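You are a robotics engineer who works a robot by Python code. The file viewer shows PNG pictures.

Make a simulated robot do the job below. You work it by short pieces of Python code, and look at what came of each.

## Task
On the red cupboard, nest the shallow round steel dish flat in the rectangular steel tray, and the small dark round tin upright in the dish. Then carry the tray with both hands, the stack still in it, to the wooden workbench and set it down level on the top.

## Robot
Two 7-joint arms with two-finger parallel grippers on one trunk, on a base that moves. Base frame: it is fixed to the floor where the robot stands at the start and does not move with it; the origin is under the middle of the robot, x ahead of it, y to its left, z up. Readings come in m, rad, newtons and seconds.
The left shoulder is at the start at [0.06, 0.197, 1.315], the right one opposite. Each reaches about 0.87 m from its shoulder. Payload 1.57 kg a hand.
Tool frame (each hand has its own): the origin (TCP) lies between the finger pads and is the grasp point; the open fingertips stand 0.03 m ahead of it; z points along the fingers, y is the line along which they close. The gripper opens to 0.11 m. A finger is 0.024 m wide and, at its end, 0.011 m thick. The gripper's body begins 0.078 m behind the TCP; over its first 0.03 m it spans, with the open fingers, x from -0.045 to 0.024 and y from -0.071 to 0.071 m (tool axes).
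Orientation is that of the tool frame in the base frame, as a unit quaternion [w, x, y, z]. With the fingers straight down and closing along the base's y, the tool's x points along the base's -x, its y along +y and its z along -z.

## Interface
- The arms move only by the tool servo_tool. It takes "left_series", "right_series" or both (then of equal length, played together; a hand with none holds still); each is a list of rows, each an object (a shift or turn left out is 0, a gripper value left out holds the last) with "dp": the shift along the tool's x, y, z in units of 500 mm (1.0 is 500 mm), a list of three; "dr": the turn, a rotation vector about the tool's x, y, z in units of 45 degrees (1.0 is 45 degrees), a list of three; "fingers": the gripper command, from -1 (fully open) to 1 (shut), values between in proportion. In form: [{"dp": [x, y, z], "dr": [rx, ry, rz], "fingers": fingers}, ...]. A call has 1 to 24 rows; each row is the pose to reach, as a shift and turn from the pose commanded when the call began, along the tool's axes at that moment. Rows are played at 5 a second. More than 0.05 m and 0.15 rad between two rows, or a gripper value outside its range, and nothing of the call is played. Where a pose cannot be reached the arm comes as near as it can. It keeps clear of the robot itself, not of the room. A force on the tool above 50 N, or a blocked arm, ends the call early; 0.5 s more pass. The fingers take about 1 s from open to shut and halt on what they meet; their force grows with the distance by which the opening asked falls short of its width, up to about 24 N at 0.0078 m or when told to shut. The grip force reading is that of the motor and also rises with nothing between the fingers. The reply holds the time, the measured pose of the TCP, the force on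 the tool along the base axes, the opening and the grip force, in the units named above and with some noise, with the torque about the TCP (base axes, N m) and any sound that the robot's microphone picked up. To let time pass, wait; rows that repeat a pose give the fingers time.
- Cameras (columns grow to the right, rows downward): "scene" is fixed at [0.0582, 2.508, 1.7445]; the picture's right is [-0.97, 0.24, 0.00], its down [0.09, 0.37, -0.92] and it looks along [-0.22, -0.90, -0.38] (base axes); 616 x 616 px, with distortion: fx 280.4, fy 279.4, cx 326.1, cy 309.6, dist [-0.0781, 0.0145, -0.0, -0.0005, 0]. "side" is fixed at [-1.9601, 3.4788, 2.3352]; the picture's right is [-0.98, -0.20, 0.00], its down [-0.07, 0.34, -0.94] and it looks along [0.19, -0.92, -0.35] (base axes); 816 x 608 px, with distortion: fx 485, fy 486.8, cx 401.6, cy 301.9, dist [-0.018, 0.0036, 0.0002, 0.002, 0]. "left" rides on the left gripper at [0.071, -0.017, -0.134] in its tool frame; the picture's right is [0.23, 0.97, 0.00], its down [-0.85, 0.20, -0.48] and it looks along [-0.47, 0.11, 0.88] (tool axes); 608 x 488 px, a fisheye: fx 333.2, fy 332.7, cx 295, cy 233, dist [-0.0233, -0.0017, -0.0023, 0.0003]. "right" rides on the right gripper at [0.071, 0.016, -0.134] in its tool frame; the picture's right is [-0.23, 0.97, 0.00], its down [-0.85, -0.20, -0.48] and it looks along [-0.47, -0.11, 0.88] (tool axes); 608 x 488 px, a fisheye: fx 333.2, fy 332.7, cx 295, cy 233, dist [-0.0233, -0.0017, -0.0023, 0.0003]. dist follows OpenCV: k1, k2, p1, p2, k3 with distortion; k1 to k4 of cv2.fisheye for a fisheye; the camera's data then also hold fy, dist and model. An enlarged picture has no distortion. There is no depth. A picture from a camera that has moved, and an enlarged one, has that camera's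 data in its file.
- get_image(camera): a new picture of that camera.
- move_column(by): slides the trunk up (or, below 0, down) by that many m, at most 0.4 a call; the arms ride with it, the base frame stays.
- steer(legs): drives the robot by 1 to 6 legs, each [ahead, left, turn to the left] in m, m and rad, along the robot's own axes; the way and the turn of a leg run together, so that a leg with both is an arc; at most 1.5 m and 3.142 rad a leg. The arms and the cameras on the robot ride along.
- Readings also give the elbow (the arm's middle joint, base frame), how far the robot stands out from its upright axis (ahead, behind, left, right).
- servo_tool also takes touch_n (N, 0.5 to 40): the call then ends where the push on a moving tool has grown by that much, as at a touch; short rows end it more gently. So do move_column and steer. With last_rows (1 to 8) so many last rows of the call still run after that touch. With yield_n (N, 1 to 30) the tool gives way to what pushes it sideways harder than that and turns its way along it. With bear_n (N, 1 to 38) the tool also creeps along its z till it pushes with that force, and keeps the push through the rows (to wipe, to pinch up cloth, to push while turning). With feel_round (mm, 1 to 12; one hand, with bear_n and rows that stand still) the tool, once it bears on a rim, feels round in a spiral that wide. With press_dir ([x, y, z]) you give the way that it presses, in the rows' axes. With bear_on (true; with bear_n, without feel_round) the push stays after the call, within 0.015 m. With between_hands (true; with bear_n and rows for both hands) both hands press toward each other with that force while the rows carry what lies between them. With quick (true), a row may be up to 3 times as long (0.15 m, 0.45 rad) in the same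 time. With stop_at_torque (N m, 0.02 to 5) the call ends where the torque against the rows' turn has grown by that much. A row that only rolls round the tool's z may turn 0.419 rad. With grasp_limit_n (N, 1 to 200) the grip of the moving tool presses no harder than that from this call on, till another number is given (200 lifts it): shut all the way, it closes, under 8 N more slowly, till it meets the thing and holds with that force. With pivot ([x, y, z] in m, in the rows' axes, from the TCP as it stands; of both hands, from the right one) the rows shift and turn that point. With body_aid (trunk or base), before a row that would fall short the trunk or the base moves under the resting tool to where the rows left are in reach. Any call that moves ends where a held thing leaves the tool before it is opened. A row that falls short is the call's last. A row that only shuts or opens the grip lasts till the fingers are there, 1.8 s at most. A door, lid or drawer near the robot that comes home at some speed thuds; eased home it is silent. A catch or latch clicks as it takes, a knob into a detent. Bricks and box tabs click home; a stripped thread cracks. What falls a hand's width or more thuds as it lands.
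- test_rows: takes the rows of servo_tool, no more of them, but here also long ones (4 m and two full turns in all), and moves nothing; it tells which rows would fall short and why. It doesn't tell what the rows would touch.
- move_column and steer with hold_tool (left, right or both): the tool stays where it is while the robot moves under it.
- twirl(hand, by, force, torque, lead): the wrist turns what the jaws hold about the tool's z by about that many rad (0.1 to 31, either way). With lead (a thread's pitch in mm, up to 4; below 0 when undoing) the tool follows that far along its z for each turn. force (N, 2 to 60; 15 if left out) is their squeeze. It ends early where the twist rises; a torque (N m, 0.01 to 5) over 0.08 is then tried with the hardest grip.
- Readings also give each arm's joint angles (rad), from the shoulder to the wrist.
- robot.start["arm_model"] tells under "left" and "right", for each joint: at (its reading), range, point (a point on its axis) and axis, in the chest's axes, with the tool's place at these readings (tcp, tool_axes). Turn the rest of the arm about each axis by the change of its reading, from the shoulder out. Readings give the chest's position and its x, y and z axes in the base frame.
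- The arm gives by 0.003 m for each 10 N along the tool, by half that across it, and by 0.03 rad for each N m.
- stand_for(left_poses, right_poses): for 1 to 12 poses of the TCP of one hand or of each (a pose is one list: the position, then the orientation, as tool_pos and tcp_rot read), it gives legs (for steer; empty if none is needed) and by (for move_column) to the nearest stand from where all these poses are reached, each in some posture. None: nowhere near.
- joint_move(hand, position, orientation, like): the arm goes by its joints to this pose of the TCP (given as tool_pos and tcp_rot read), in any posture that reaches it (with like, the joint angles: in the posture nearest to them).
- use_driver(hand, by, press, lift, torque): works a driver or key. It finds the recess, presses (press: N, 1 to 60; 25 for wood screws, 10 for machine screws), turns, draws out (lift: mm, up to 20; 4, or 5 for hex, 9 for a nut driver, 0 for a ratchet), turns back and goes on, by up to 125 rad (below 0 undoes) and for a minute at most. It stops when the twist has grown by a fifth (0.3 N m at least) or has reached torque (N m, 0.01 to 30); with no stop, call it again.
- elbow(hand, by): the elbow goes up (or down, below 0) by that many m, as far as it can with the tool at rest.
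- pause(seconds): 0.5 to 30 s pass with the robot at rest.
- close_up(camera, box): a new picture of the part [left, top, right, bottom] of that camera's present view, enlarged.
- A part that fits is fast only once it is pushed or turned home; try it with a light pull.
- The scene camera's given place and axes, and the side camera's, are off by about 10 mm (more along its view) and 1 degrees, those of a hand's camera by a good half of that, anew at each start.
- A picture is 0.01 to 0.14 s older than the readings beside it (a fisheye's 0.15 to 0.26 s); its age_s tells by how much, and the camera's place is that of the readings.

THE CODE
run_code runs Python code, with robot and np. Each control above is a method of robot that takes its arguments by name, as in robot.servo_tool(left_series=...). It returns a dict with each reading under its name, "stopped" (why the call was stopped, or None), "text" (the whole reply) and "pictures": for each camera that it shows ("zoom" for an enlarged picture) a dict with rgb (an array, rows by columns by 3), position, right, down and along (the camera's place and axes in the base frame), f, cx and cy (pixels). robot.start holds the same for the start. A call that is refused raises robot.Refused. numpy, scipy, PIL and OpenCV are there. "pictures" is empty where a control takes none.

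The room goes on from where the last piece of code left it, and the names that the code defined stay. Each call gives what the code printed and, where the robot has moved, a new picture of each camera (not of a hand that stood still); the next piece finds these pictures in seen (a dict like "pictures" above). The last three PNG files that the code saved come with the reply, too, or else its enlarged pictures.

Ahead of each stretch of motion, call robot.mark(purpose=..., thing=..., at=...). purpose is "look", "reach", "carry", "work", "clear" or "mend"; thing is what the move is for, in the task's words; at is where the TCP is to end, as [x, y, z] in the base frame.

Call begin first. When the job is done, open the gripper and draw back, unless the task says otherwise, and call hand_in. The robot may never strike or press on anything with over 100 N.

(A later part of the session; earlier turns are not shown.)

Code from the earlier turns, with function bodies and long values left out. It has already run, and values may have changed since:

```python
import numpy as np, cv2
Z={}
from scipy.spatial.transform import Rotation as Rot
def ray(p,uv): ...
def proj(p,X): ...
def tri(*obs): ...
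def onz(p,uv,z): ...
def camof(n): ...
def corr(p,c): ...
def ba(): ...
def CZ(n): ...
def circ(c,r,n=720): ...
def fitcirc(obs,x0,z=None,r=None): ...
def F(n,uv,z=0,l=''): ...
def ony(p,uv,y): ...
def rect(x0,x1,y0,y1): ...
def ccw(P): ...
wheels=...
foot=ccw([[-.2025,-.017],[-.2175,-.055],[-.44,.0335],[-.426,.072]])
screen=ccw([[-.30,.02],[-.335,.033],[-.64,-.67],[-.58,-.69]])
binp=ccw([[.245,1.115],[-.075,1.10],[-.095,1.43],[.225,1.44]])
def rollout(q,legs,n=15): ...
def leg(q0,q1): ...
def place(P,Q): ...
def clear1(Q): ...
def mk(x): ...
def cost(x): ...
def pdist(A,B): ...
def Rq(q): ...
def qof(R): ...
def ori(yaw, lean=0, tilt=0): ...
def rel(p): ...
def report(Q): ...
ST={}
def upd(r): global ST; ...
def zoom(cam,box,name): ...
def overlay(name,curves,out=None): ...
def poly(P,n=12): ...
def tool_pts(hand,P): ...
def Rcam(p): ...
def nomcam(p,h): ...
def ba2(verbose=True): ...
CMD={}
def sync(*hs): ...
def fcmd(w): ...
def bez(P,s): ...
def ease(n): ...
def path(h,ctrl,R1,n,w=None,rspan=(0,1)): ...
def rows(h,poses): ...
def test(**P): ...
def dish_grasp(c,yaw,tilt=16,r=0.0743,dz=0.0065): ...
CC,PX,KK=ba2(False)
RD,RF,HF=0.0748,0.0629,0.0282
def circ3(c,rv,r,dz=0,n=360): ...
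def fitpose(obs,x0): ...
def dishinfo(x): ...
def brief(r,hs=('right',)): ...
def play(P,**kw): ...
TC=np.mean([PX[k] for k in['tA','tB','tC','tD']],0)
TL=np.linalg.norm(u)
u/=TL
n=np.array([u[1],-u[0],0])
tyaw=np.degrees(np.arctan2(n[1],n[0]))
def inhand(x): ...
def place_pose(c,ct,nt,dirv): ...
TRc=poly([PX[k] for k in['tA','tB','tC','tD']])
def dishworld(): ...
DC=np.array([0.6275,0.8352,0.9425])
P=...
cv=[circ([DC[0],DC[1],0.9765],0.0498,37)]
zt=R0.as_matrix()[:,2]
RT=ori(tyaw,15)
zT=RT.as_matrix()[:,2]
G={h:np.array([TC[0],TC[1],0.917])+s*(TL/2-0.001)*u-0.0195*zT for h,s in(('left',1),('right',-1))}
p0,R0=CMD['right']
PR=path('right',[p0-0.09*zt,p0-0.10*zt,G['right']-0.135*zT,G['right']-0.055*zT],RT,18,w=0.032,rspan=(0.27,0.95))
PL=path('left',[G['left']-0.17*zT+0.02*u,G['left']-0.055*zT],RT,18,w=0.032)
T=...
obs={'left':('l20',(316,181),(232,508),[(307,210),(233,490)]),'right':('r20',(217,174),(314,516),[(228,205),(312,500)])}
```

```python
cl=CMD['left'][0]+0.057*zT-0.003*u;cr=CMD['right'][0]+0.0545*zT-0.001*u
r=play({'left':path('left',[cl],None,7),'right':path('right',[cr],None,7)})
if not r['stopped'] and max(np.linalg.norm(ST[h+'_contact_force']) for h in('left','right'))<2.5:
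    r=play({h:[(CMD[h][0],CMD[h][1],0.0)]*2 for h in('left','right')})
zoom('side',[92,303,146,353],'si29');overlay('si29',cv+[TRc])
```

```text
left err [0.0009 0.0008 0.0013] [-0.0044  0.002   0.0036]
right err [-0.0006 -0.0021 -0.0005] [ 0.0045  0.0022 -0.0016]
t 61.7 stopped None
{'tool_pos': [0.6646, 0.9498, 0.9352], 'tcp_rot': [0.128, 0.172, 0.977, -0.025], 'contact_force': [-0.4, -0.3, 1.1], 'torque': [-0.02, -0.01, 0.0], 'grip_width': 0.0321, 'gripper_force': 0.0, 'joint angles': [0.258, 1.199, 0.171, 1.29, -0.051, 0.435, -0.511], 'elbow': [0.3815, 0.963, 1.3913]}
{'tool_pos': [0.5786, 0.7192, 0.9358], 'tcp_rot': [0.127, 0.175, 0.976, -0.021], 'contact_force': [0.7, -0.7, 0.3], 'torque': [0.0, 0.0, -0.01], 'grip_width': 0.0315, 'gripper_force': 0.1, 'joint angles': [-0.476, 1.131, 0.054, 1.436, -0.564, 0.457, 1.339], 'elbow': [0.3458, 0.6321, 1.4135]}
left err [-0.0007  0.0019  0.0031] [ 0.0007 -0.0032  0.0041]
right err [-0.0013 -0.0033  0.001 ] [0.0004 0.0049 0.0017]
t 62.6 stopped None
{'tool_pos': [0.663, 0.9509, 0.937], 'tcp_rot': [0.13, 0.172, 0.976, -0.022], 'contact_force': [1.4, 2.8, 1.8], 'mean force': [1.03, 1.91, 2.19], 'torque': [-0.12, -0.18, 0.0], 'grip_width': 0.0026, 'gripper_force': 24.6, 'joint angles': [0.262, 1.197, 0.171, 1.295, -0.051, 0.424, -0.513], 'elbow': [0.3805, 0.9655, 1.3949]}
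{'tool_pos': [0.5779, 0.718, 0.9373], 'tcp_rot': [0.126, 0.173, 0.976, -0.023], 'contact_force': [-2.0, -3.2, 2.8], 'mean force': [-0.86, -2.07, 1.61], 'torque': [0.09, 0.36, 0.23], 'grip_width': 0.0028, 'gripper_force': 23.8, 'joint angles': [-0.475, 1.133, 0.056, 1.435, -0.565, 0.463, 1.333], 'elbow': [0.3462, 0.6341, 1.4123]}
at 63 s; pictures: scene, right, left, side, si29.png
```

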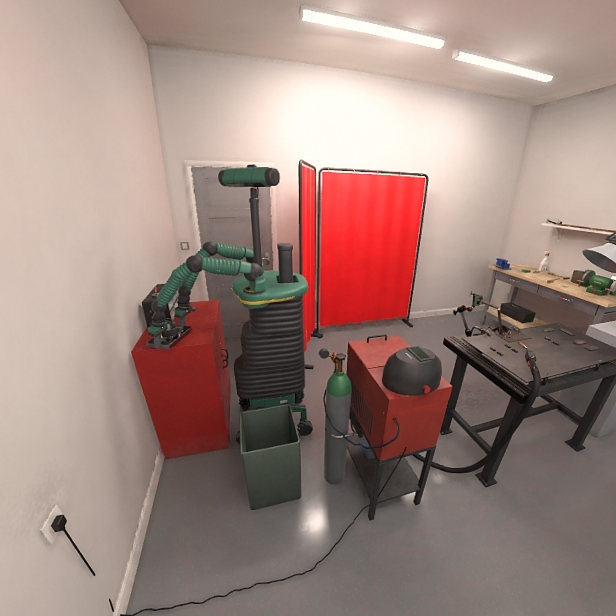

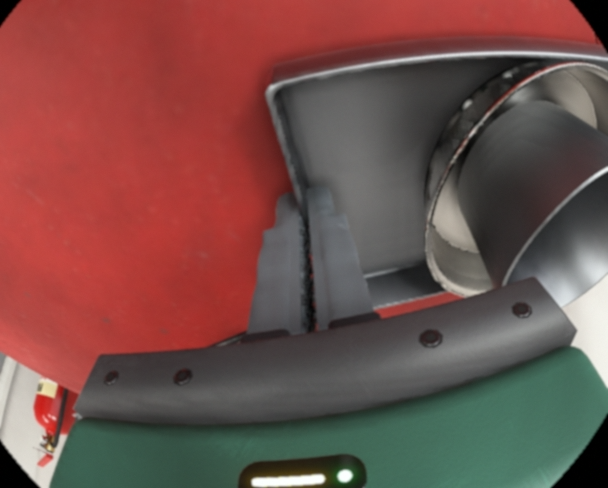

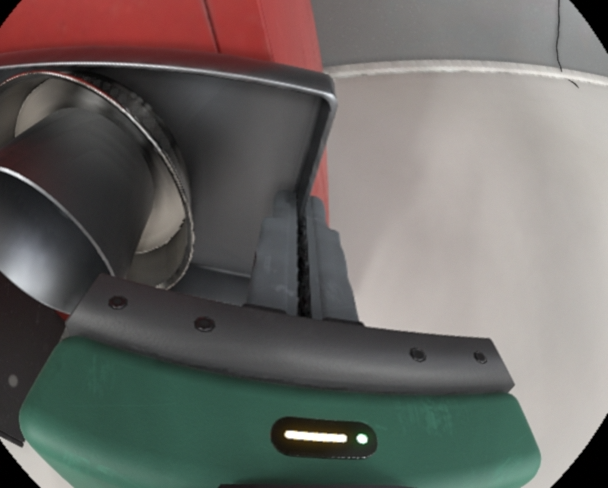

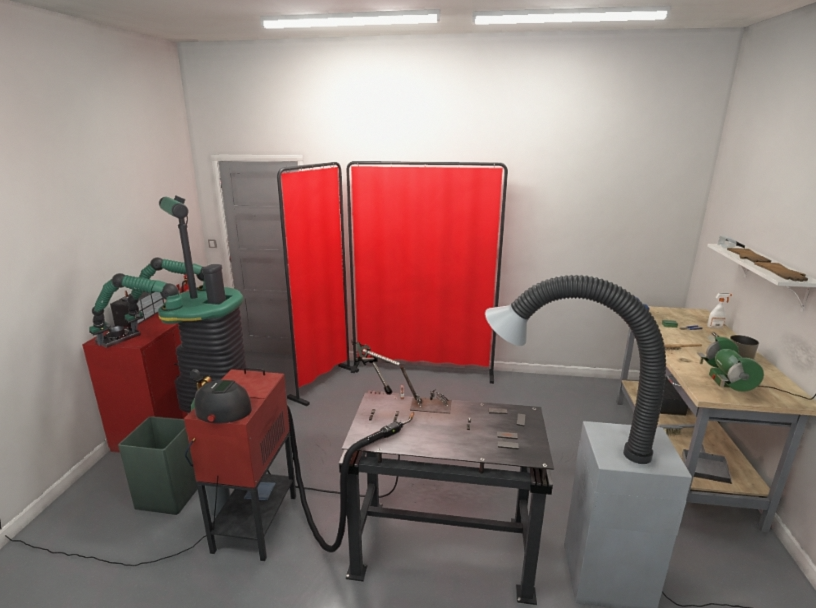

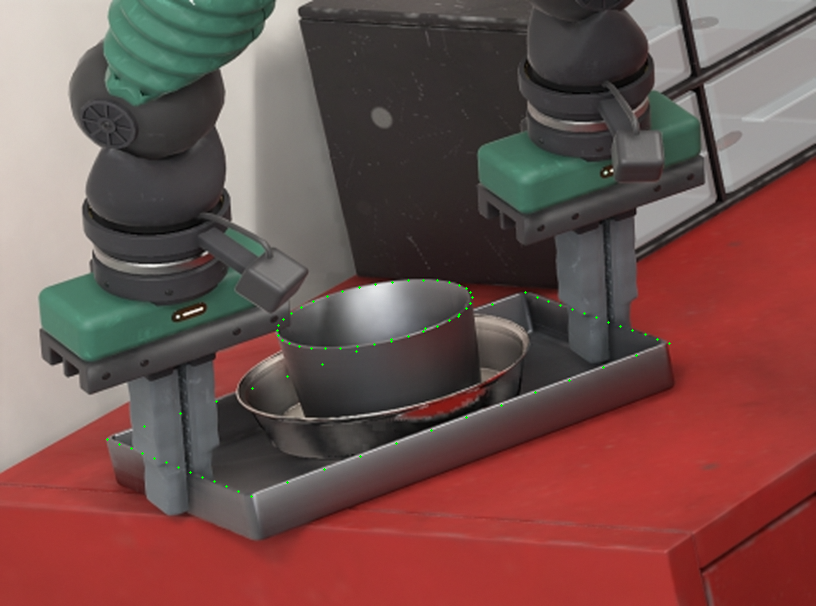

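```python
def both(ctrl,dyaw,nn,rspan=(0,1),extra=None):
    c0=(CMD['left'][0]+CMD['right'][0])/2
    CMD['tmp']=(c0,Rot.identity());ST['tmp_grip_width']=0
    Pc=path('tmp',[c0+np.array(c) for c in ctrl],Rot.from_rotvec(dyaw) if np.ndim(dyaw) else Rot.from_euler('z',dyaw,degrees=True),nn,rspan=rspan)
    return {h:[(p+R.apply(CMD[h][0]-c0),R*CMD[h][1],None) for p,R,_ in Pc] for h in('left','right')}
bx,by,bh=ST['robot x, y, heading']
tgt=np.array([bx+0.5*np.cos(bh),by+0.5*np.sin(bh),0]);d=tgt-TC;d[2]=0.08
PB=both([[0,0,0.08],[-0.03,0,0.08],[d[0],-0.03,0.08],d],np.degrees(bh)-tyaw,20,rspan=(0.2,1))
c0=(CMD['left'][0]+CMD['right'][0])/2
for (pl,R,_),(pr,_,_) in list(zip(PB['left'],PB['right']))[::2]: print((pl+pr)/2,(pl+pr)/2+(R*CMD['left'][1].inv()).apply(PX['tD']-c0))
if 'every row' in test(**PB)['text']:
    robot.mark(purpose='carry',thing='rectangular steel tray with the stack',at=[-3.19,0.13,0.935])
    r=play(PB)
    zoom('scene',[150,280,220,350],'sc30')
```

```text
[0.6214 0.8351 0.9381] [0.6532 0.6949 0.9311]
[0.6207 0.8351 0.9532] [0.6526 0.6949 0.9462]
[0.6152 0.8343 0.9798] [0.647  0.6941 0.9727]
[0.5971 0.8286 1.0025] [0.6357 0.6901 0.9955]
[0.5726 0.8138 1.0116] [0.6186 0.6776 1.0046]
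[0.5517 0.7923 1.0143] [0.6049 0.6587 1.0072]
[0.5365 0.7662 1.015 ] [0.5968 0.6357 1.0079]
[0.5272 0.7375 1.0151] [0.5944 0.6104 1.0081]
[0.5231 0.7106 1.0151] [0.5964 0.5869 1.0081]
[0.5225 0.6955 1.0151] [0.599  0.5738 1.0081]
every row is in reach
left err [-0.0001  0.0005  0.001 ] [ 0.0072 -0.0031 -0.0001]
right err [-0.0015 -0.0035 -0.0046] [ 0.0056  0.0091 -0.0024]
t 67.0 stopped None
{'tool_pos': [0.5238, 0.8144, 1.0149], 'tcp_rot': [0.132, 0.005, 0.991, 0.003], 'contact_force': [0.5, 6.2, -5.7], 'torque': [0.16, -0.13, -0.01], 'grip_width': 0.0026, 'gripper_force': 23.9, 'joint angles': [-0.328, 0.717, -0.14, 2.049, 0.182, 0.122, 0.056], 'elbow': [0.3053, 0.8224, 1.5247]}
{'tool_pos': [0.5195, 0.5676, 1.0117], 'tcp_rot': [0.126, 0.006, 0.992, 0.002], 'contact_force': [-0.6, -5.0, -2.6], 'torque': [0.18, 0.14, 0.18], 'grip_width': 0.0028, 'gripper_force': 24.3, 'joint angles': [-0.096, 0.719, 0.106, 2.049, -0.744, 0.162, 0.895], 'elbow': [0.3179, 0.5242, 1.5228]}
at 67 s; pictures: scene, right, left, side, sc30.png
```

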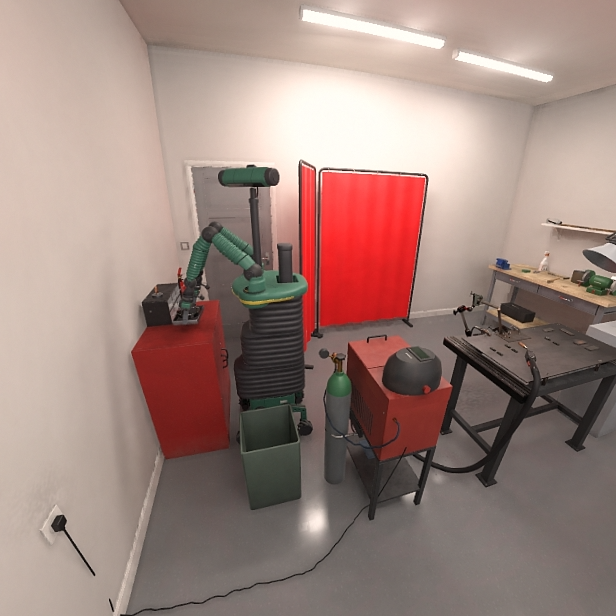

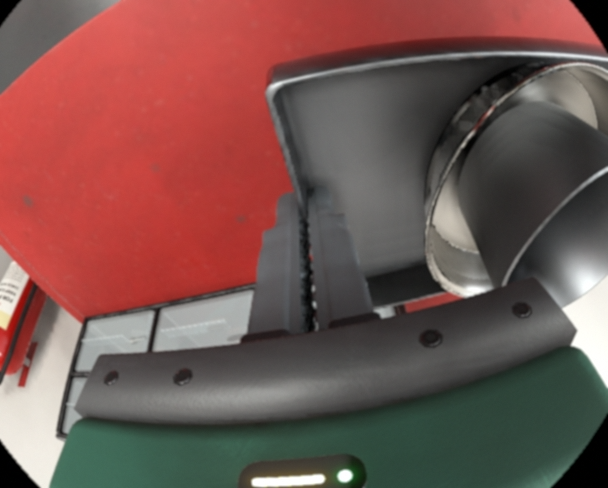

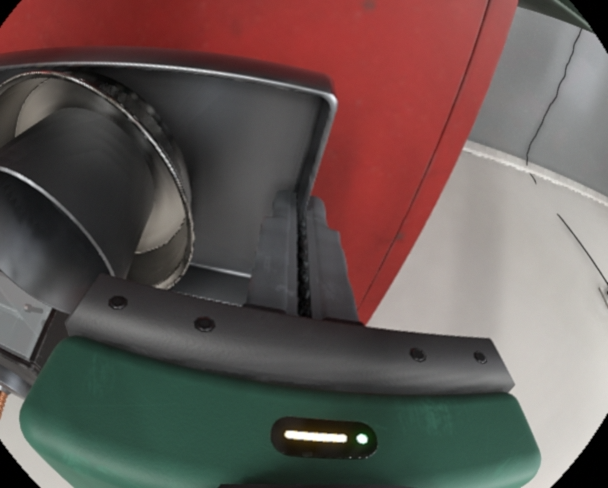

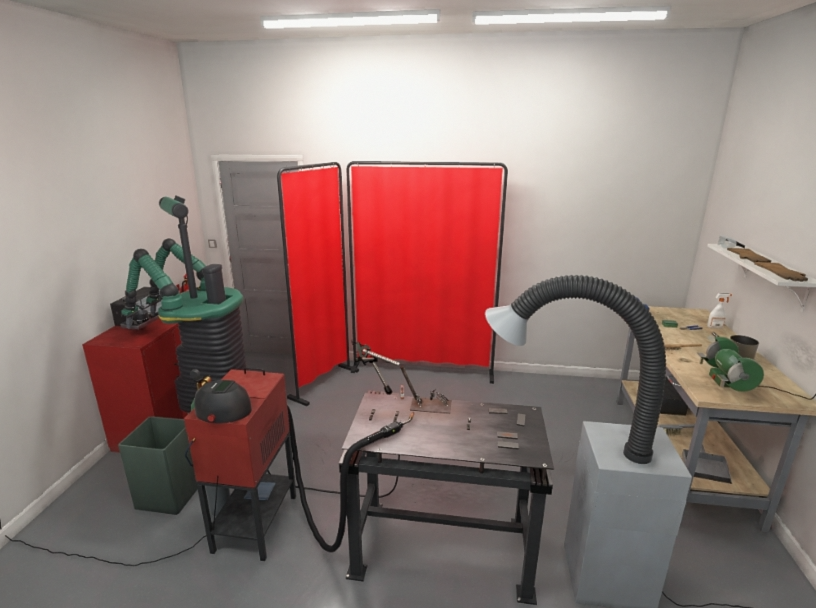

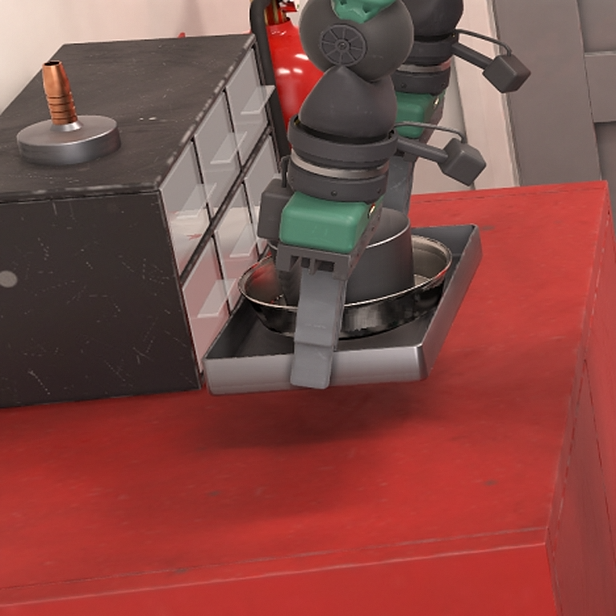

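```python
zoom('scene',[490,245,580,305],'sc31')
zoom('side',[640,285,750,385],'si31')
BF=onz(CZ('sc3'),(87,202),0.895);BN=onz(CZ('sc3'),(577,344),0.895);print(BF,BN)
bu=(BN-BF)/np.linalg.norm(BN-BF);bn=np.array([-bu[1],bu[0],0]);print(bu,bn,np.arctan2(bn[1],bn[0]))
def bc(X): return np.round([(X-BF)@bu,(X-BF)@bn],3)
for l,uv in [('vise',(175,216)),('vise',(148,219)),('sponge',(232,228)),('sponge',(252,225)),('sponge',(215,224)),('pliers',(265,228)),('brush',(322,265)),('brush',(345,258)),('hammer',(322,232))]: print(l,bc(onz(CZ('sc3'),uv,0.895)))
for l,uv in [('sponge',(462,126)),('sponge',(493,128)),('pliers',(500,131)),('brush',(468,178)),('brush',(548,170))]: print(l,bc(onz(CZ('si3'),uv,0.895)))
BT=BF+0.60*bu+0.13*bn;print(BT)
out=poly([BT+a*.124*bu+b*.074*bn for a,b in((1,1),(1,-1),(-1,-1),(-1,1))])
overlay('sc31',[out]);overlay('si31',[out])
zoom('scene',[415,360,495,440],'sc32');overlay('sc32',[np.array([[-1.0456,1.0292,.005],[-1.319,1.009,.005],[-1.39,.918,.005],[-1.392,.8055,.005]])])
```

```text
[-3.0491 -0.5781  0.895 ] [-3.1279  0.9221  0.895 ]
[-0.0524  0.9986  0.    ] [-0.9986 -0.0524  0.    ] -3.0891365884845223
vise [0.247 0.15 ]
vise [0.261 0.009]
sponge [0.427 0.201]
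sponge [0.41  0.316]
sponge [0.37  0.192]
pliers [0.452 0.322]
brush [0.839 0.057]
brush [0.798 0.214]
hammer [0.538 0.475]
sponge [0.422 0.179]
sponge [0.425 0.276]
pliers [0.449 0.289]
brush [0.841 0.055]
brush [0.747 0.319]
[-3.2104  0.0142  0.895 ]
at 67 s; pictures: sc31.png, si31.png, sc32.png
```

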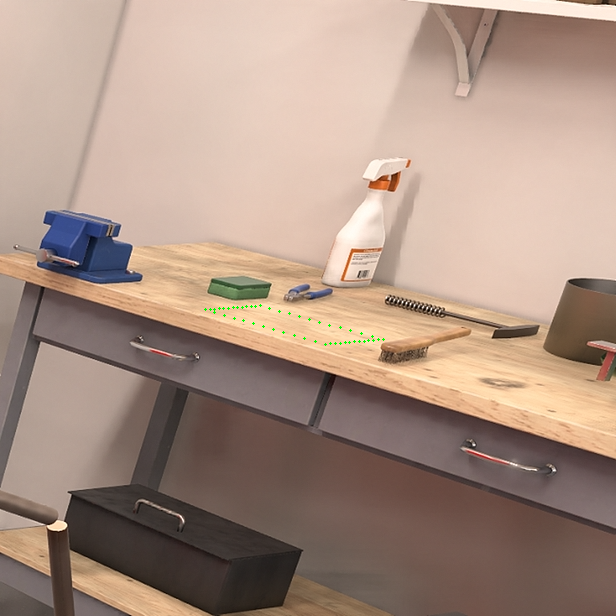

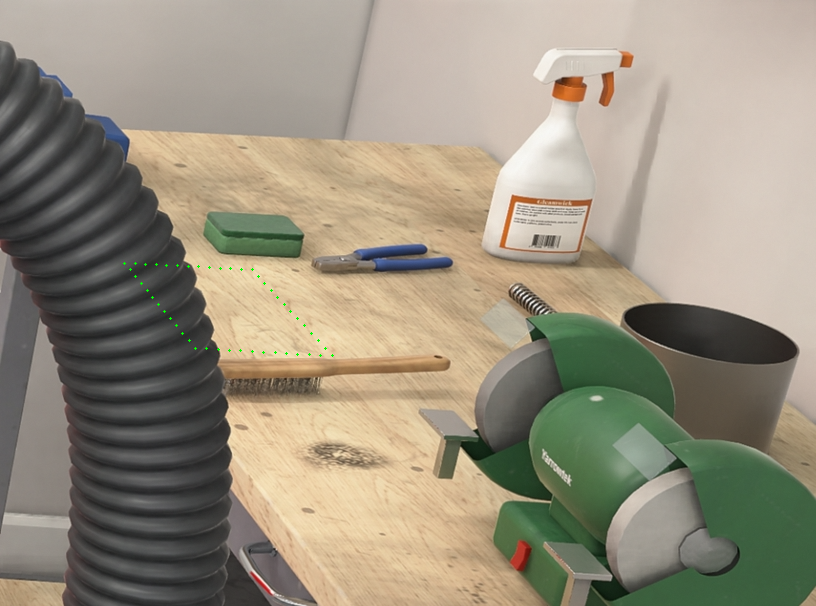

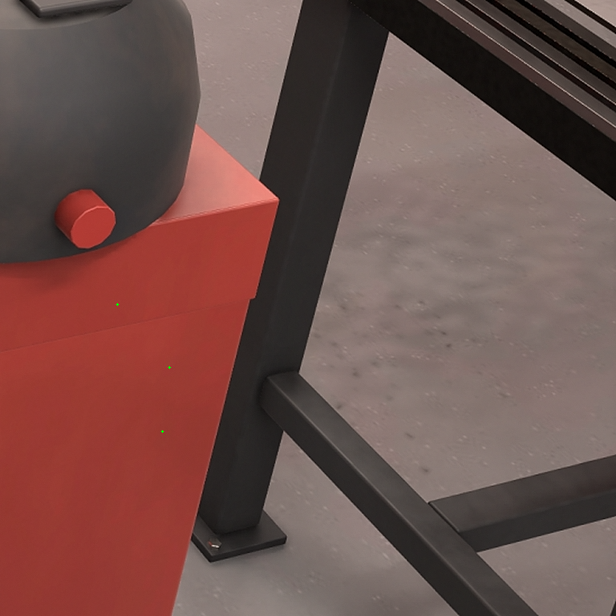

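```python
BT=BF+0.615*bu+0.135*bn;hb=np.arctan2(bn[1],bn[0])
fin=BT-0.5*bn
q=np.array(ST['robot x, y, heading'])
a=fin-0.55*bn;b=fin-0.12*bn
W=[q,np.array([-0.95,0.48,0.0]),np.array([-1.55,0.18,-1.55]),np.array([a[0],a[1],hb]),np.array([b[0],b[1],hb])]
L=[leg(W[i],W[i+1]) for i in range(4)];print(np.round(L,3))
Q=rollout(q,L,25)
rob=[rect(-.29,.29,-.30,.30),rect(.2,.59,-.24,.24)]
obst=dict(foot=foot,screen=screen,screen2=ccw(rect(-2.05,-.55,-.9,-.58)),bin=binp,welder=ccw(rect(-.85,-.22,1.0,1.7)),table=ccw(rect(-2.35,-1.18,.9,1.7)),extr=ccw(rect(-2.95,-2.45,1.15,1.7)))
cl_={k:round(min(pdist(place(b_,Q),o).min() for b_ in rob),3) for k,o in obst.items()};print(cl_)
def drive(L):
    q0_=np.array(ST['robot x, y, heading']);r=upd(robot.steer(legs=L));q1=np.array(ST['robot x, y, heading'])
    R=Rot.from_euler('z',q1[2]-q0_[2])
    for h in('left','right'): CMD[h]=(R.apply(CMD[h][0]-[q0_[0],q0_[1],0])+[q1[0],q1[1],0],R*CMD[h][1])
    brief(r,('left','right'));print(q1);return r
if min(cl_.values())>0.03:
    robot.mark(purpose='carry',thing='rectangular steel tray with the stack',at=[float(v) for v in BT+0.123*bu+[0,0,0.039]])
    r=drive(L)
```

```text
[[-0.977 -0.222  0.009]
 [-0.242 -0.702 -1.55 ]
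 [ 0.543 -0.428 -1.539]
 [ 0.43   0.     0.   ]]
{'foot': np.float64(0.018), 'screen': np.float64(0.115), 'screen2': np.float64(-0.02), 'bin': np.float64(0.102), 'welder': np.float64(0.0), 'table': np.float64(0.104), 'extr': np.float64(0.779)}
at 67 s; pictures: none, as the robot has not moved
```

```python
obst['welder']=ccw(rect(-.85,-.22,1.02,1.7))
W=[q,np.array([-1.0,0.50,0.0]),np.array([-1.30,0.37,-0.77]),np.array([-1.60,0.25,-1.55]),np.array([-1.88,0.15,-2.32]),np.array([a[0],a[1],hb]),np.array([b[0],b[1],hb])]
L=[leg(W[i],W[i+1]) for i in range(6)];print(np.round(L,3))
Q=rollout(q,L,25)
cl_={k:round(float(min(pdist(place(b_,Q),o).min() for b_ in rob)),3) for k,o in obst.items()};print(cl_)
print('wheels to cable',min(pdist(place(w,Q),obst['welder']).min() for w in wheels))
if min(v for k,v in cl_.items() if k!='welder')>0.08 and cl_['welder']>0.015:
    robot.mark(purpose='carry',thing='rectangular steel tray with the stack',at=[float(v) for v in BT+0.123*bu+[0,0,0.039]])
    r=drive(L)
```

```text
[[-1.027 -0.202  0.009]
 [-0.235 -0.239 -0.77 ]
 [-0.01  -0.331 -0.78 ]
 [ 0.198 -0.232 -0.77 ]
 [ 0.296 -0.063 -0.769]
 [ 0.43   0.     0.   ]]
{'foot': 0.096, 'screen': 0.191, 'screen2': 0.105, 'bin': 0.102, 'welder': 0.02, 'table': 0.077, 'extr': 0.779}
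wheels to cable 0.07519995766788057
at 67 s; pictures: none, as the robot has not moved
```

```python
robot.mark(purpose='carry',thing='rectangular steel tray with the stack',at=[float(v) for v in BT+0.123*bu+[0,0,0.039]])
r=drive(L);print(W[-1])
```

```text
t 82.7 stopped None
{'tool_pos': [-3.0473, -0.0351, 1.0162], 'tcp_rot': [0.005, 0.991, 0.013, -0.13], 'contact_force': [-0.7, -5.9, -4.9], 'torque': [-0.11, -0.08, 0.07], 'grip_width': 0.0026, 'gripper_force': 24.0, 'joint angles': [-0.326, 0.714, -0.138, 2.051, 0.183, 0.127, 0.058], 'elbow': [-2.831, -0.0369, 1.5286]}
{'tool_pos': [-3.0523, 0.2124, 1.0143], 'tcp_rot': [0.003, 0.991, 0.012, -0.13], 'contact_force': [1.4, 6.6, -2.7], 'torque': [-0.06, 0.04, 0.17], 'grip_width': 0.0028, 'gripper_force': 24.0, 'joint angles': [-0.106, 0.716, 0.096, 2.056, -0.749, 0.152, 0.899], 'elbow': [-2.847, 0.2619, 1.5239]}
[-2.5553  0.0965 -3.12  ]
[-2.597   0.0615 -3.0891]
at 83 s; pictures: scene, right, left, side
```

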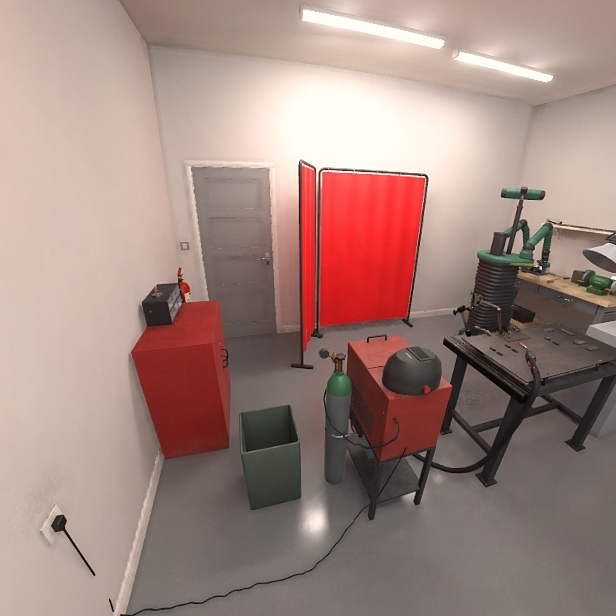

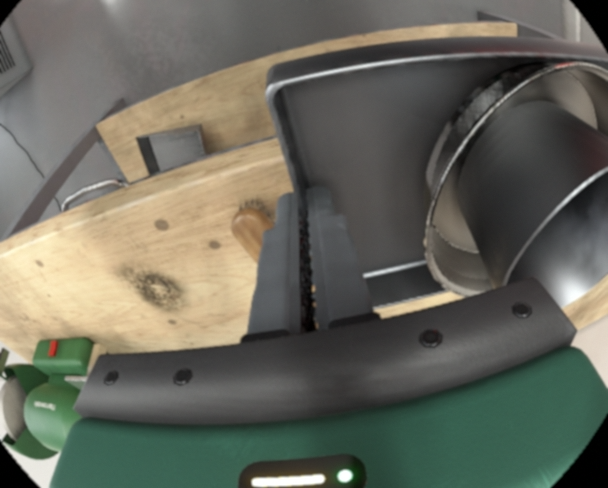

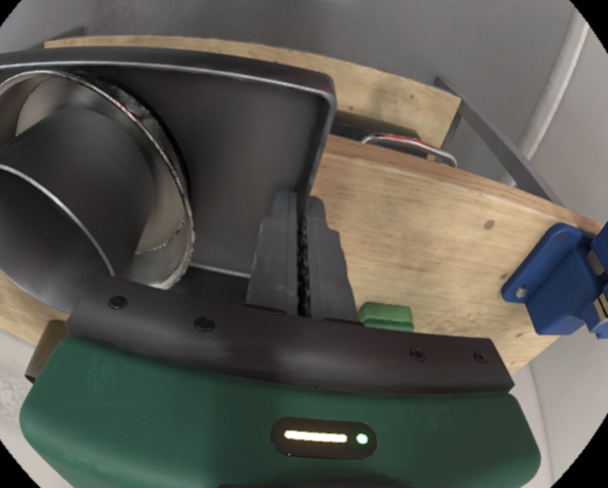

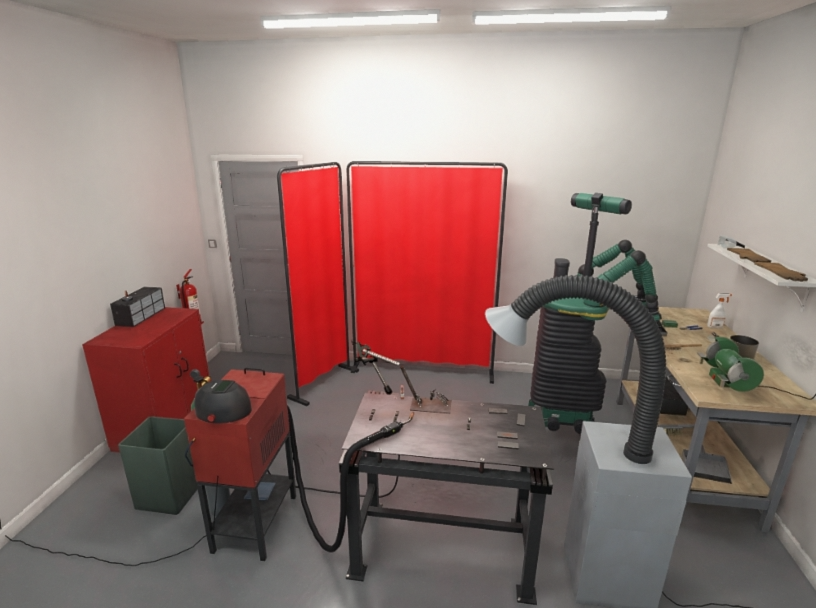

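```python
Z['r_full8']=seen['right'];Z['l_full8']=seen['left']
pr,pl=CZ('r_full8'),CZ('l_full8')
for l,p,uv,z in [('edge',pr,(10,250),.895),('edge',pr,(140,196),.895),('edge',pr,(275,153),.895),('edge',pl,(330,153),.895),('edge',pl,(450,181),.895),('edge',pl,(590,227),.895),
 ('stain',pr,(156,290),.895),('brush end',pr,(248,209),.93),('sponge',pl,(365,302),.895),('sponge',pl,(409,306),.895),('vise',pl,(503,294),.90),('handle',pl,(400,140),.80),('handle',pr,(90,188),.80)]:
    print(l,bc(onz(p,uv,z)))
print('stain fixed',bc(onz(CZ('si31'),(343,454),.895)),tri((CZ('si31'),(343,454)),(CZ('sc31'),(498,382)),(pr,(156,290))))
for h in('left','right'): print(h,bc(np.array(ST[h+'_tool_pos'])),CMD[h][0]-ST[h+'_tool_pos'])
T=np.vstack([tool_pts(h,[[sx*.0115,sy*.012,.029] for sx in(1,-1) for sy in(1,-1)]) for h in('left','right')])
out=poly([BT+a*.124*bu+b*.074*bn for a,b in((1,1),(1,-1),(-1,-1),(-1,1))])
zoom('scene',[505,240,580,305],'sc33');overlay('sc33',[T,out])
```

```text
edge [ 1.158 -0.017]
edge [ 0.932 -0.018]
edge [ 0.809 -0.019]
edge [ 0.519 -0.016]
edge [ 0.409 -0.017]
edge [ 0.179 -0.019]
stain [0.991 0.103]
brush end [0.836 0.   ]
sponge [0.426 0.168]
sponge [0.367 0.166]
vise [0.246 0.114]
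handle [ 0.432 -0.001]
handle [ 1.06  -0.003]
stain fixed [0.984 0.119] (array([-3.2109,  0.4072,  0.8974]), [0.0053, 0.0026, 0.0063])
left [ 0.542 -0.03 ] [-0.0003 -0.0002 -0.0023]
right [ 0.79  -0.038] [ 0.0001 -0.0049  0.002 ]
at 83 s; pictures: sc33.png
```

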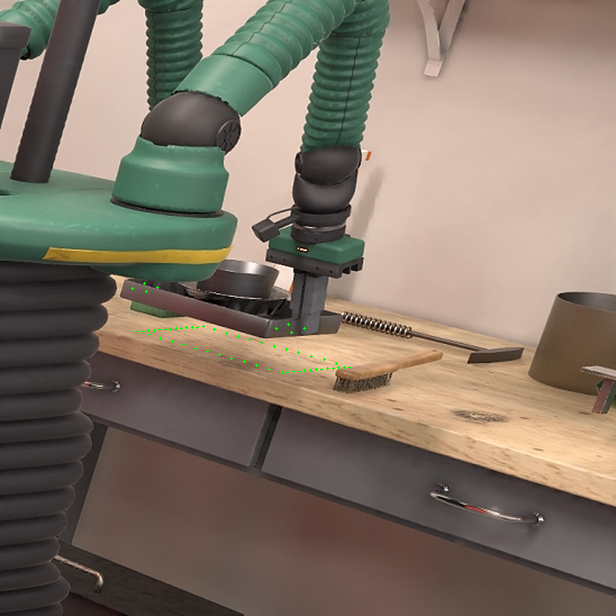

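```python
X,e=tri((CZ('sc31'),(469,332)),(CZ('si31'),(448,363)));print('brush handle end',bc(X),X[2],e)
d=-0.056*bu+0.140*bn+[0,0,-0.066]
PB=both([[d[0]*0.8,d[1]*0.9,0],[d[0],d[1],0],d],np.degrees(0.031),15)
tst={h:PB[h]+[(PB[h][-1][0]-[0,0,.022],PB[h][-1][1],None)] for h in PB}
if 'every row' in test(**tst)['text'] and bc(X)[0]>0.77:
    robot.mark(purpose='carry',thing='rectangular steel tray with the stack',at=[float(v) for v in PB['right'][-1][0]-[0,0,.014]])
    r=play(PB)
    zoom('scene',[510,245,580,305],'sc34')
    zoom('side',[645,300,725,370],'si34')
```

```text
brush handle end [0.813 0.286] 0.9310869995594659 [0.0017, 0.0017]
every row is in reach
left err [-0.0003 -0.0007  0.0003] [-0.0044  0.0009  0.0065]
right err [-0.0013  0.0023 -0.0033] [-0.0026 -0.001   0.0042]
t 86.2 stopped None
{'tool_pos': [-3.1811, -0.0992, 0.9482], 'tcp_rot': [0.006, 0.991, 0.029, -0.131], 'contact_force': [-1.5, 1.9, -4.4], 'torque': [0.01, 0.05, 0.12], 'grip_width': 0.0026, 'gripper_force': 24.7, 'joint angles': [-0.099, 1.119, -0.094, 1.408, 0.154, 0.356, -0.031], 'elbow': [-2.9038, -0.0808, 1.4183]}
{'tool_pos': [-3.1942, 0.1464, 0.947], 'tcp_rot': [0.005, 0.991, 0.028, -0.13], 'contact_force': [2.1, -2.2, -3.8], 'torque': [-0.04, -0.07, 0.28], 'grip_width': 0.0028, 'gripper_force': 23.7, 'joint angles': [-0.073, 1.204, 0.288, 1.264, -0.644, 0.503, 0.651], 'elbow': [-2.9201, 0.2534, 1.395]}
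at 86 s; pictures: scene, right, left, side, sc34.png, si34.png
```

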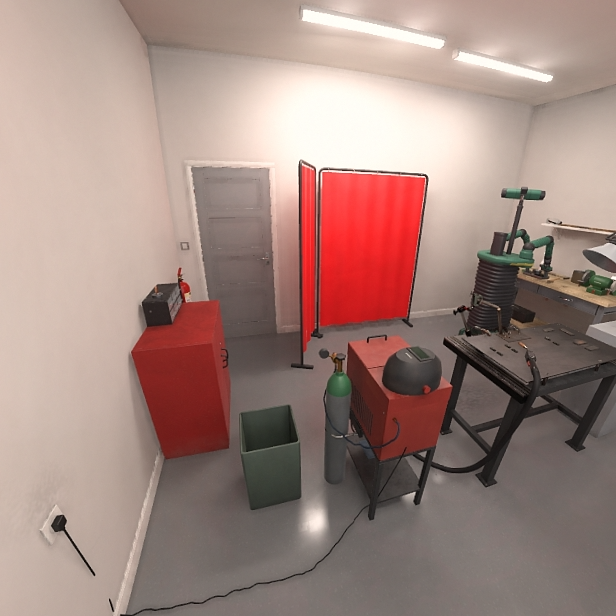

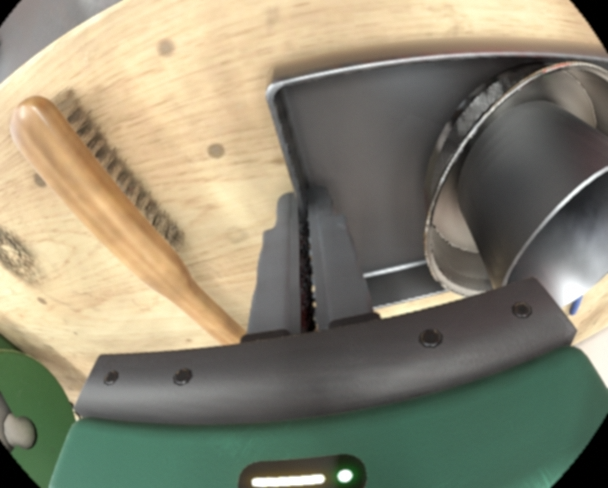

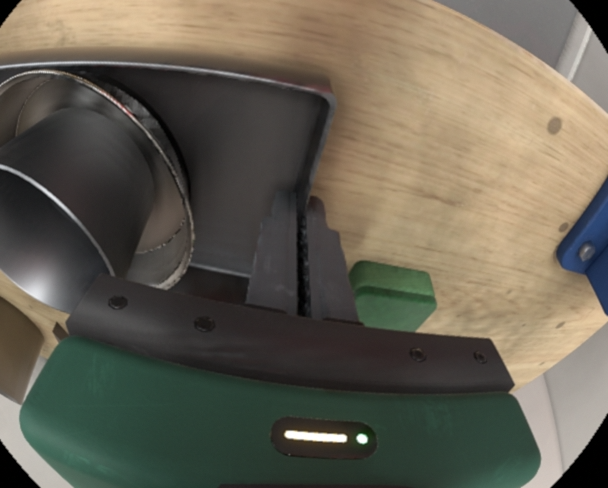

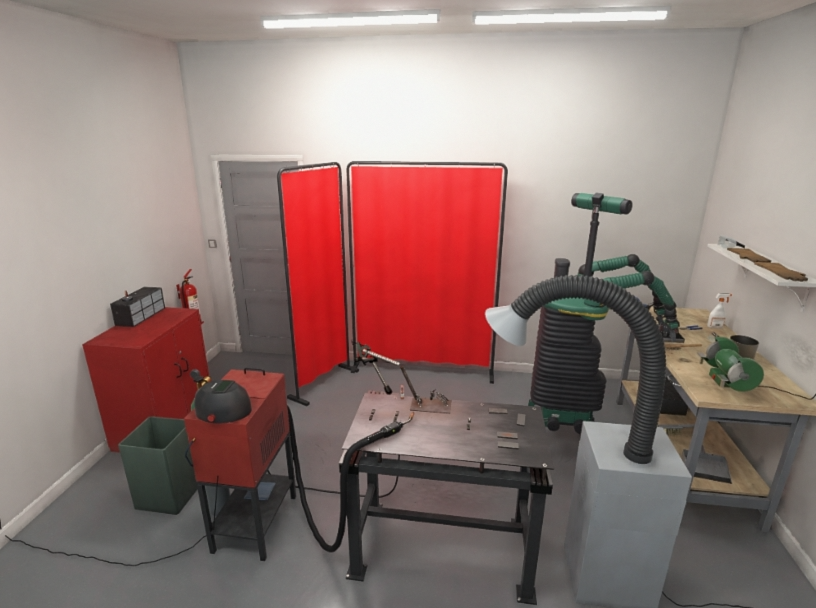

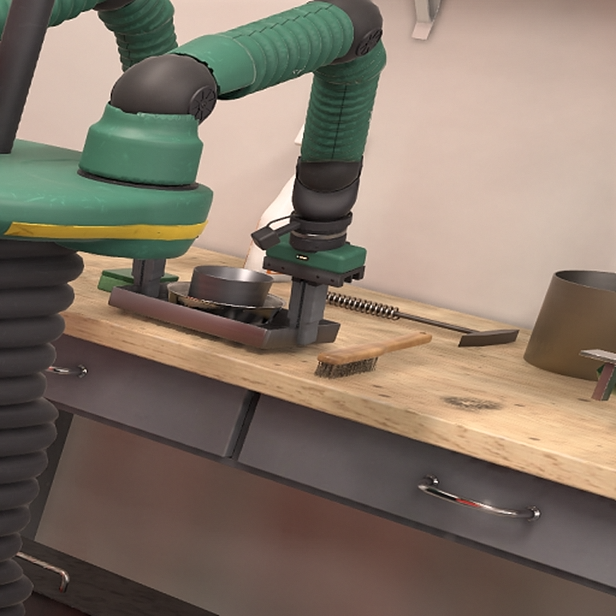

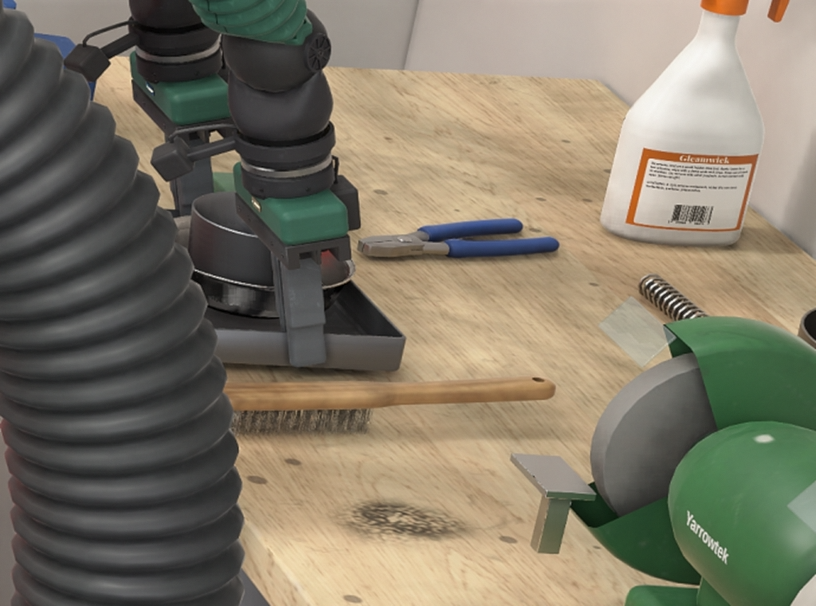

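```python
PB={h:[(CMD[h][0]+[0,0,-0.002*k],CMD[h][1],None) for k in range(1,13)] for h in('left','right')}
r=play(PB,touch_n=5)
```

```text
left err [-0.0013 -0.0009  0.0126] [-0.0008 -0.0049  0.002 ]
right err [-0.0011  0.0035  0.0105] [-0.0033 -0.003  -0.0017]
t 88.2 stopped stopped in row 8 (right hand): the force on the tool changed by as much as was asked; the commanded pose now lies on the row's line, as far along as the tool got
{'tool_pos': [-3.1821, -0.0994, 0.9365], 'tcp_rot': [0.004, 0.991, 0.027, -0.128], 'contact_force': [-1.0, 2.6, -2.9], 'torque': [0.12, -0.38, -0.01], 'grip_width': 0.0026, 'gripper_force': 24.1, 'joint angles': [-0.091, 1.154, -0.087, 1.379, 0.154, 0.354, -0.038], 'elbow': [-2.9099, -0.0835, 1.4082]}
{'tool_pos': [-3.194, 0.1476, 0.9368], 'tcp_rot': [0.005, 0.991, 0.025, -0.129], 'contact_force': [0.1, -2.7, -3.4], 'torque': [-0.01, 0.08, 0.13], 'grip_width': 0.0028, 'gripper_force': 23.8, 'joint angles': [-0.086, 1.229, 0.276, 1.246, -0.644, 0.494, 0.66], 'elbow': [-2.9248, 0.2491, 1.3836]}
  > stopped in row 8 (right hand): the force on the tool changed by as much as was asked; the commanded pose now lies on the row's line, as far along as the tool got
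at 88 s; pictures: scene, right, left, side
```

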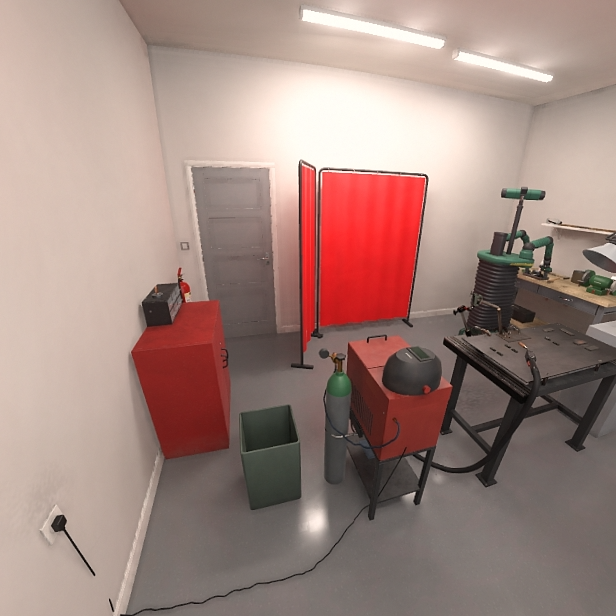

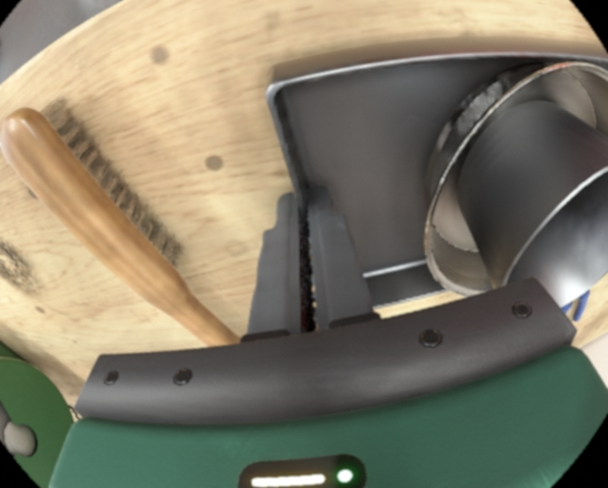

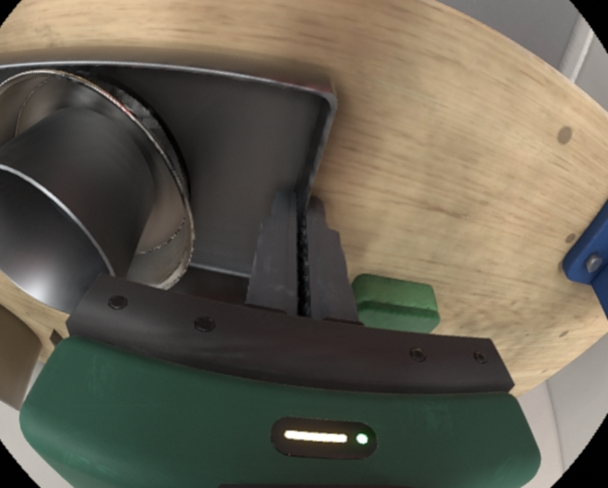

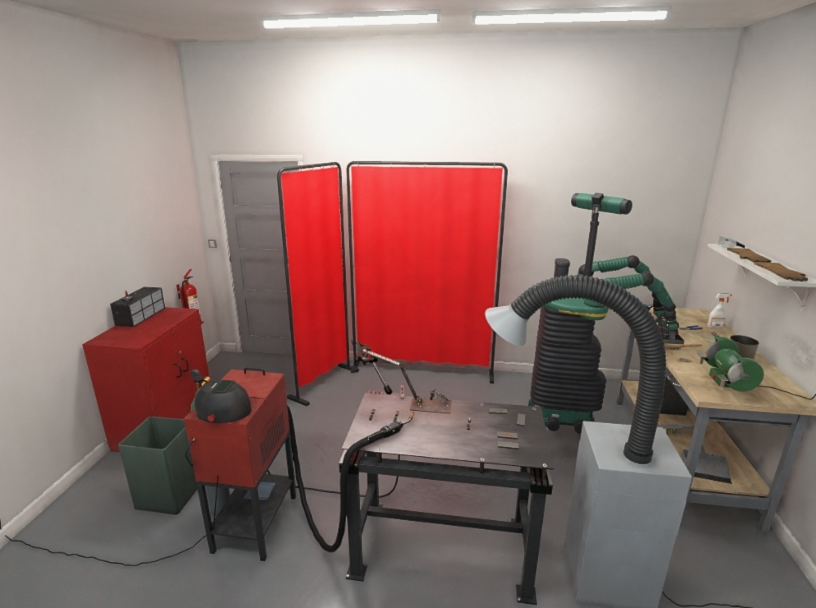

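```python
H=('left','right')
r=play({h:[(CMD[h][0]+[0,0,-0.0012],CMD[h][1],None)] for h in H})
fz=sum(ST[h+'_contact_force'][2] for h in H);print('fz',fz)
if fz>-5:
    zt=CMD['right'][1].as_matrix()[:,2]
    robot.mark(purpose='clear',thing='rectangular steel tray',at=[float(v) for v in CMD['right'][0]-0.16*zt-0.09*bn+0.04*bu])
    r=play({h:[(CMD[h][0],CMD[h][1],0.028)] for h in H})
    if min(ST[h+'_grip_width'] for h in H)>0.022:
        PB={h:path(h,[CMD[h][0]-0.09*zt,CMD[h][0]-0.14*zt,CMD[h][0]-0.16*zt-0.09*bn+s*0.04*bu],None,12) for h,s in(('left',-1),('right',1))}
        r=play(PB)
zoom('scene',[518,258,562,298],'sc35')
zoom('side',[648,310,698,355],'si35')
```

```text
left err [0.     0.     0.0012] [0. 0. 0.]
right err [0.0001 0.     0.0012] [0. 0. 0.]
t 88.6 stopped None
{'tool_pos': [-3.1821, -0.0994, 0.9365], 'tcp_rot': [0.004, 0.991, 0.027, -0.128], 'contact_force': [-1.4, 1.7, -2.4], 'torque': [0.13, -0.03, -0.02], 'grip_width': 0.0026, 'gripper_force': 24.0, 'joint angles': [-0.093, 1.154, -0.087, 1.379, 0.154, 0.354, -0.038], 'elbow': [-2.9069, -0.0854, 1.405]}
{'tool_pos': [-3.1939, 0.1476, 0.9368], 'tcp_rot': [0.005, 0.991, 0.025, -0.129], 'contact_force': [-0.2, -3.7, -1.2], 'torque': [0.05, -0.29, 0.11], 'grip_width': 0.0028, 'gripper_force': 24.5, 'joint angles': [-0.084, 1.229, 0.276, 1.246, -0.642, 0.492, 0.658], 'elbow': [-2.9248, 0.2491, 1.3836]}
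fz -3.5999999999999996
left err [0.001  0.0005 0.0002] [-0.0083  0.0037 -0.001 ]
right err [0.0006 0.001  0.0014] [ 0.0017  0.002  -0.0023]
t 90.2 stopped None
{'tool_pos': [-3.1811, -0.0989, 0.9355], 'tcp_rot': [0.008, 0.991, 0.026, -0.13], 'contact_force': [0.4, -0.3, 2.1], 'mean force': [0.33, -0.07, 1.62], 'torque': [0.0, -0.03, 0.01], 'grip_width': 0.0274, 'gripper_force': 0.1, 'joint angles': [-0.101, 1.155, -0.096, 1.381, 0.152, 0.349, -0.033], 'elbow': [-2.9062, -0.0792, 1.406]}
{'tool_pos': [-3.1934, 0.1486, 0.937], 'tcp_rot': [0.004, 0.991, 0.024, -0.13], 'contact_force': [0.5, 0.2, -0.2], 'mean force': [0.01, -0.43, -1.01], 'torque': [0.05, -0.03, -0.02], 'grip_width': 0.0278, 'gripper_force': 0.0, 'joint angles': [-0.086, 1.229, 0.274, 1.246, -0.642, 0.492, 0.66], 'elbow': [-2.9248, 0.2491, 1.3836]}
left err [ 0.0001  0.0015 -0.0013] [-0.0083  0.0037 -0.001 ]
right err [-0.0013  0.0018  0.0004] [ 0.0017  0.002  -0.0023]
t 93.6 stopped None
{'tool_pos': [-3.0491, -0.1305, 1.0887], 'tcp_rot': [0.008, 0.991, 0.026, -0.13], 'contact_force': [0.2, 0.3, 0.5], 'torque': [-0.01, 0.02, 0.02], 'grip_width': 0.0278, 'gripper_force': 0.1, 'joint angles': [-0.035, 0.499, -0.091, 2.086, 0.122, 0.297, -0.122], 'elbow': [-2.7917, -0.1058, 1.5698]}
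{'tool_pos': [-3.0666, 0.1967, 1.0907], 'tcp_rot': [0.004, 0.991, 0.024, -0.13], 'contact_force': [0.2, -0.4, -0.5], 'torque': [0.04, 0.01, 0.01], 'grip_width': 0.0278, 'gripper_force': 0.1, 'joint angles': [0.044, 0.557, 0.309, 2.007, -0.564, 0.389, 0.674], 'elbow': [-2.8132, 0.2888, 1.5601]}
at 94 s; pictures: scene, right, left, side, sc35.png, si35.png
```

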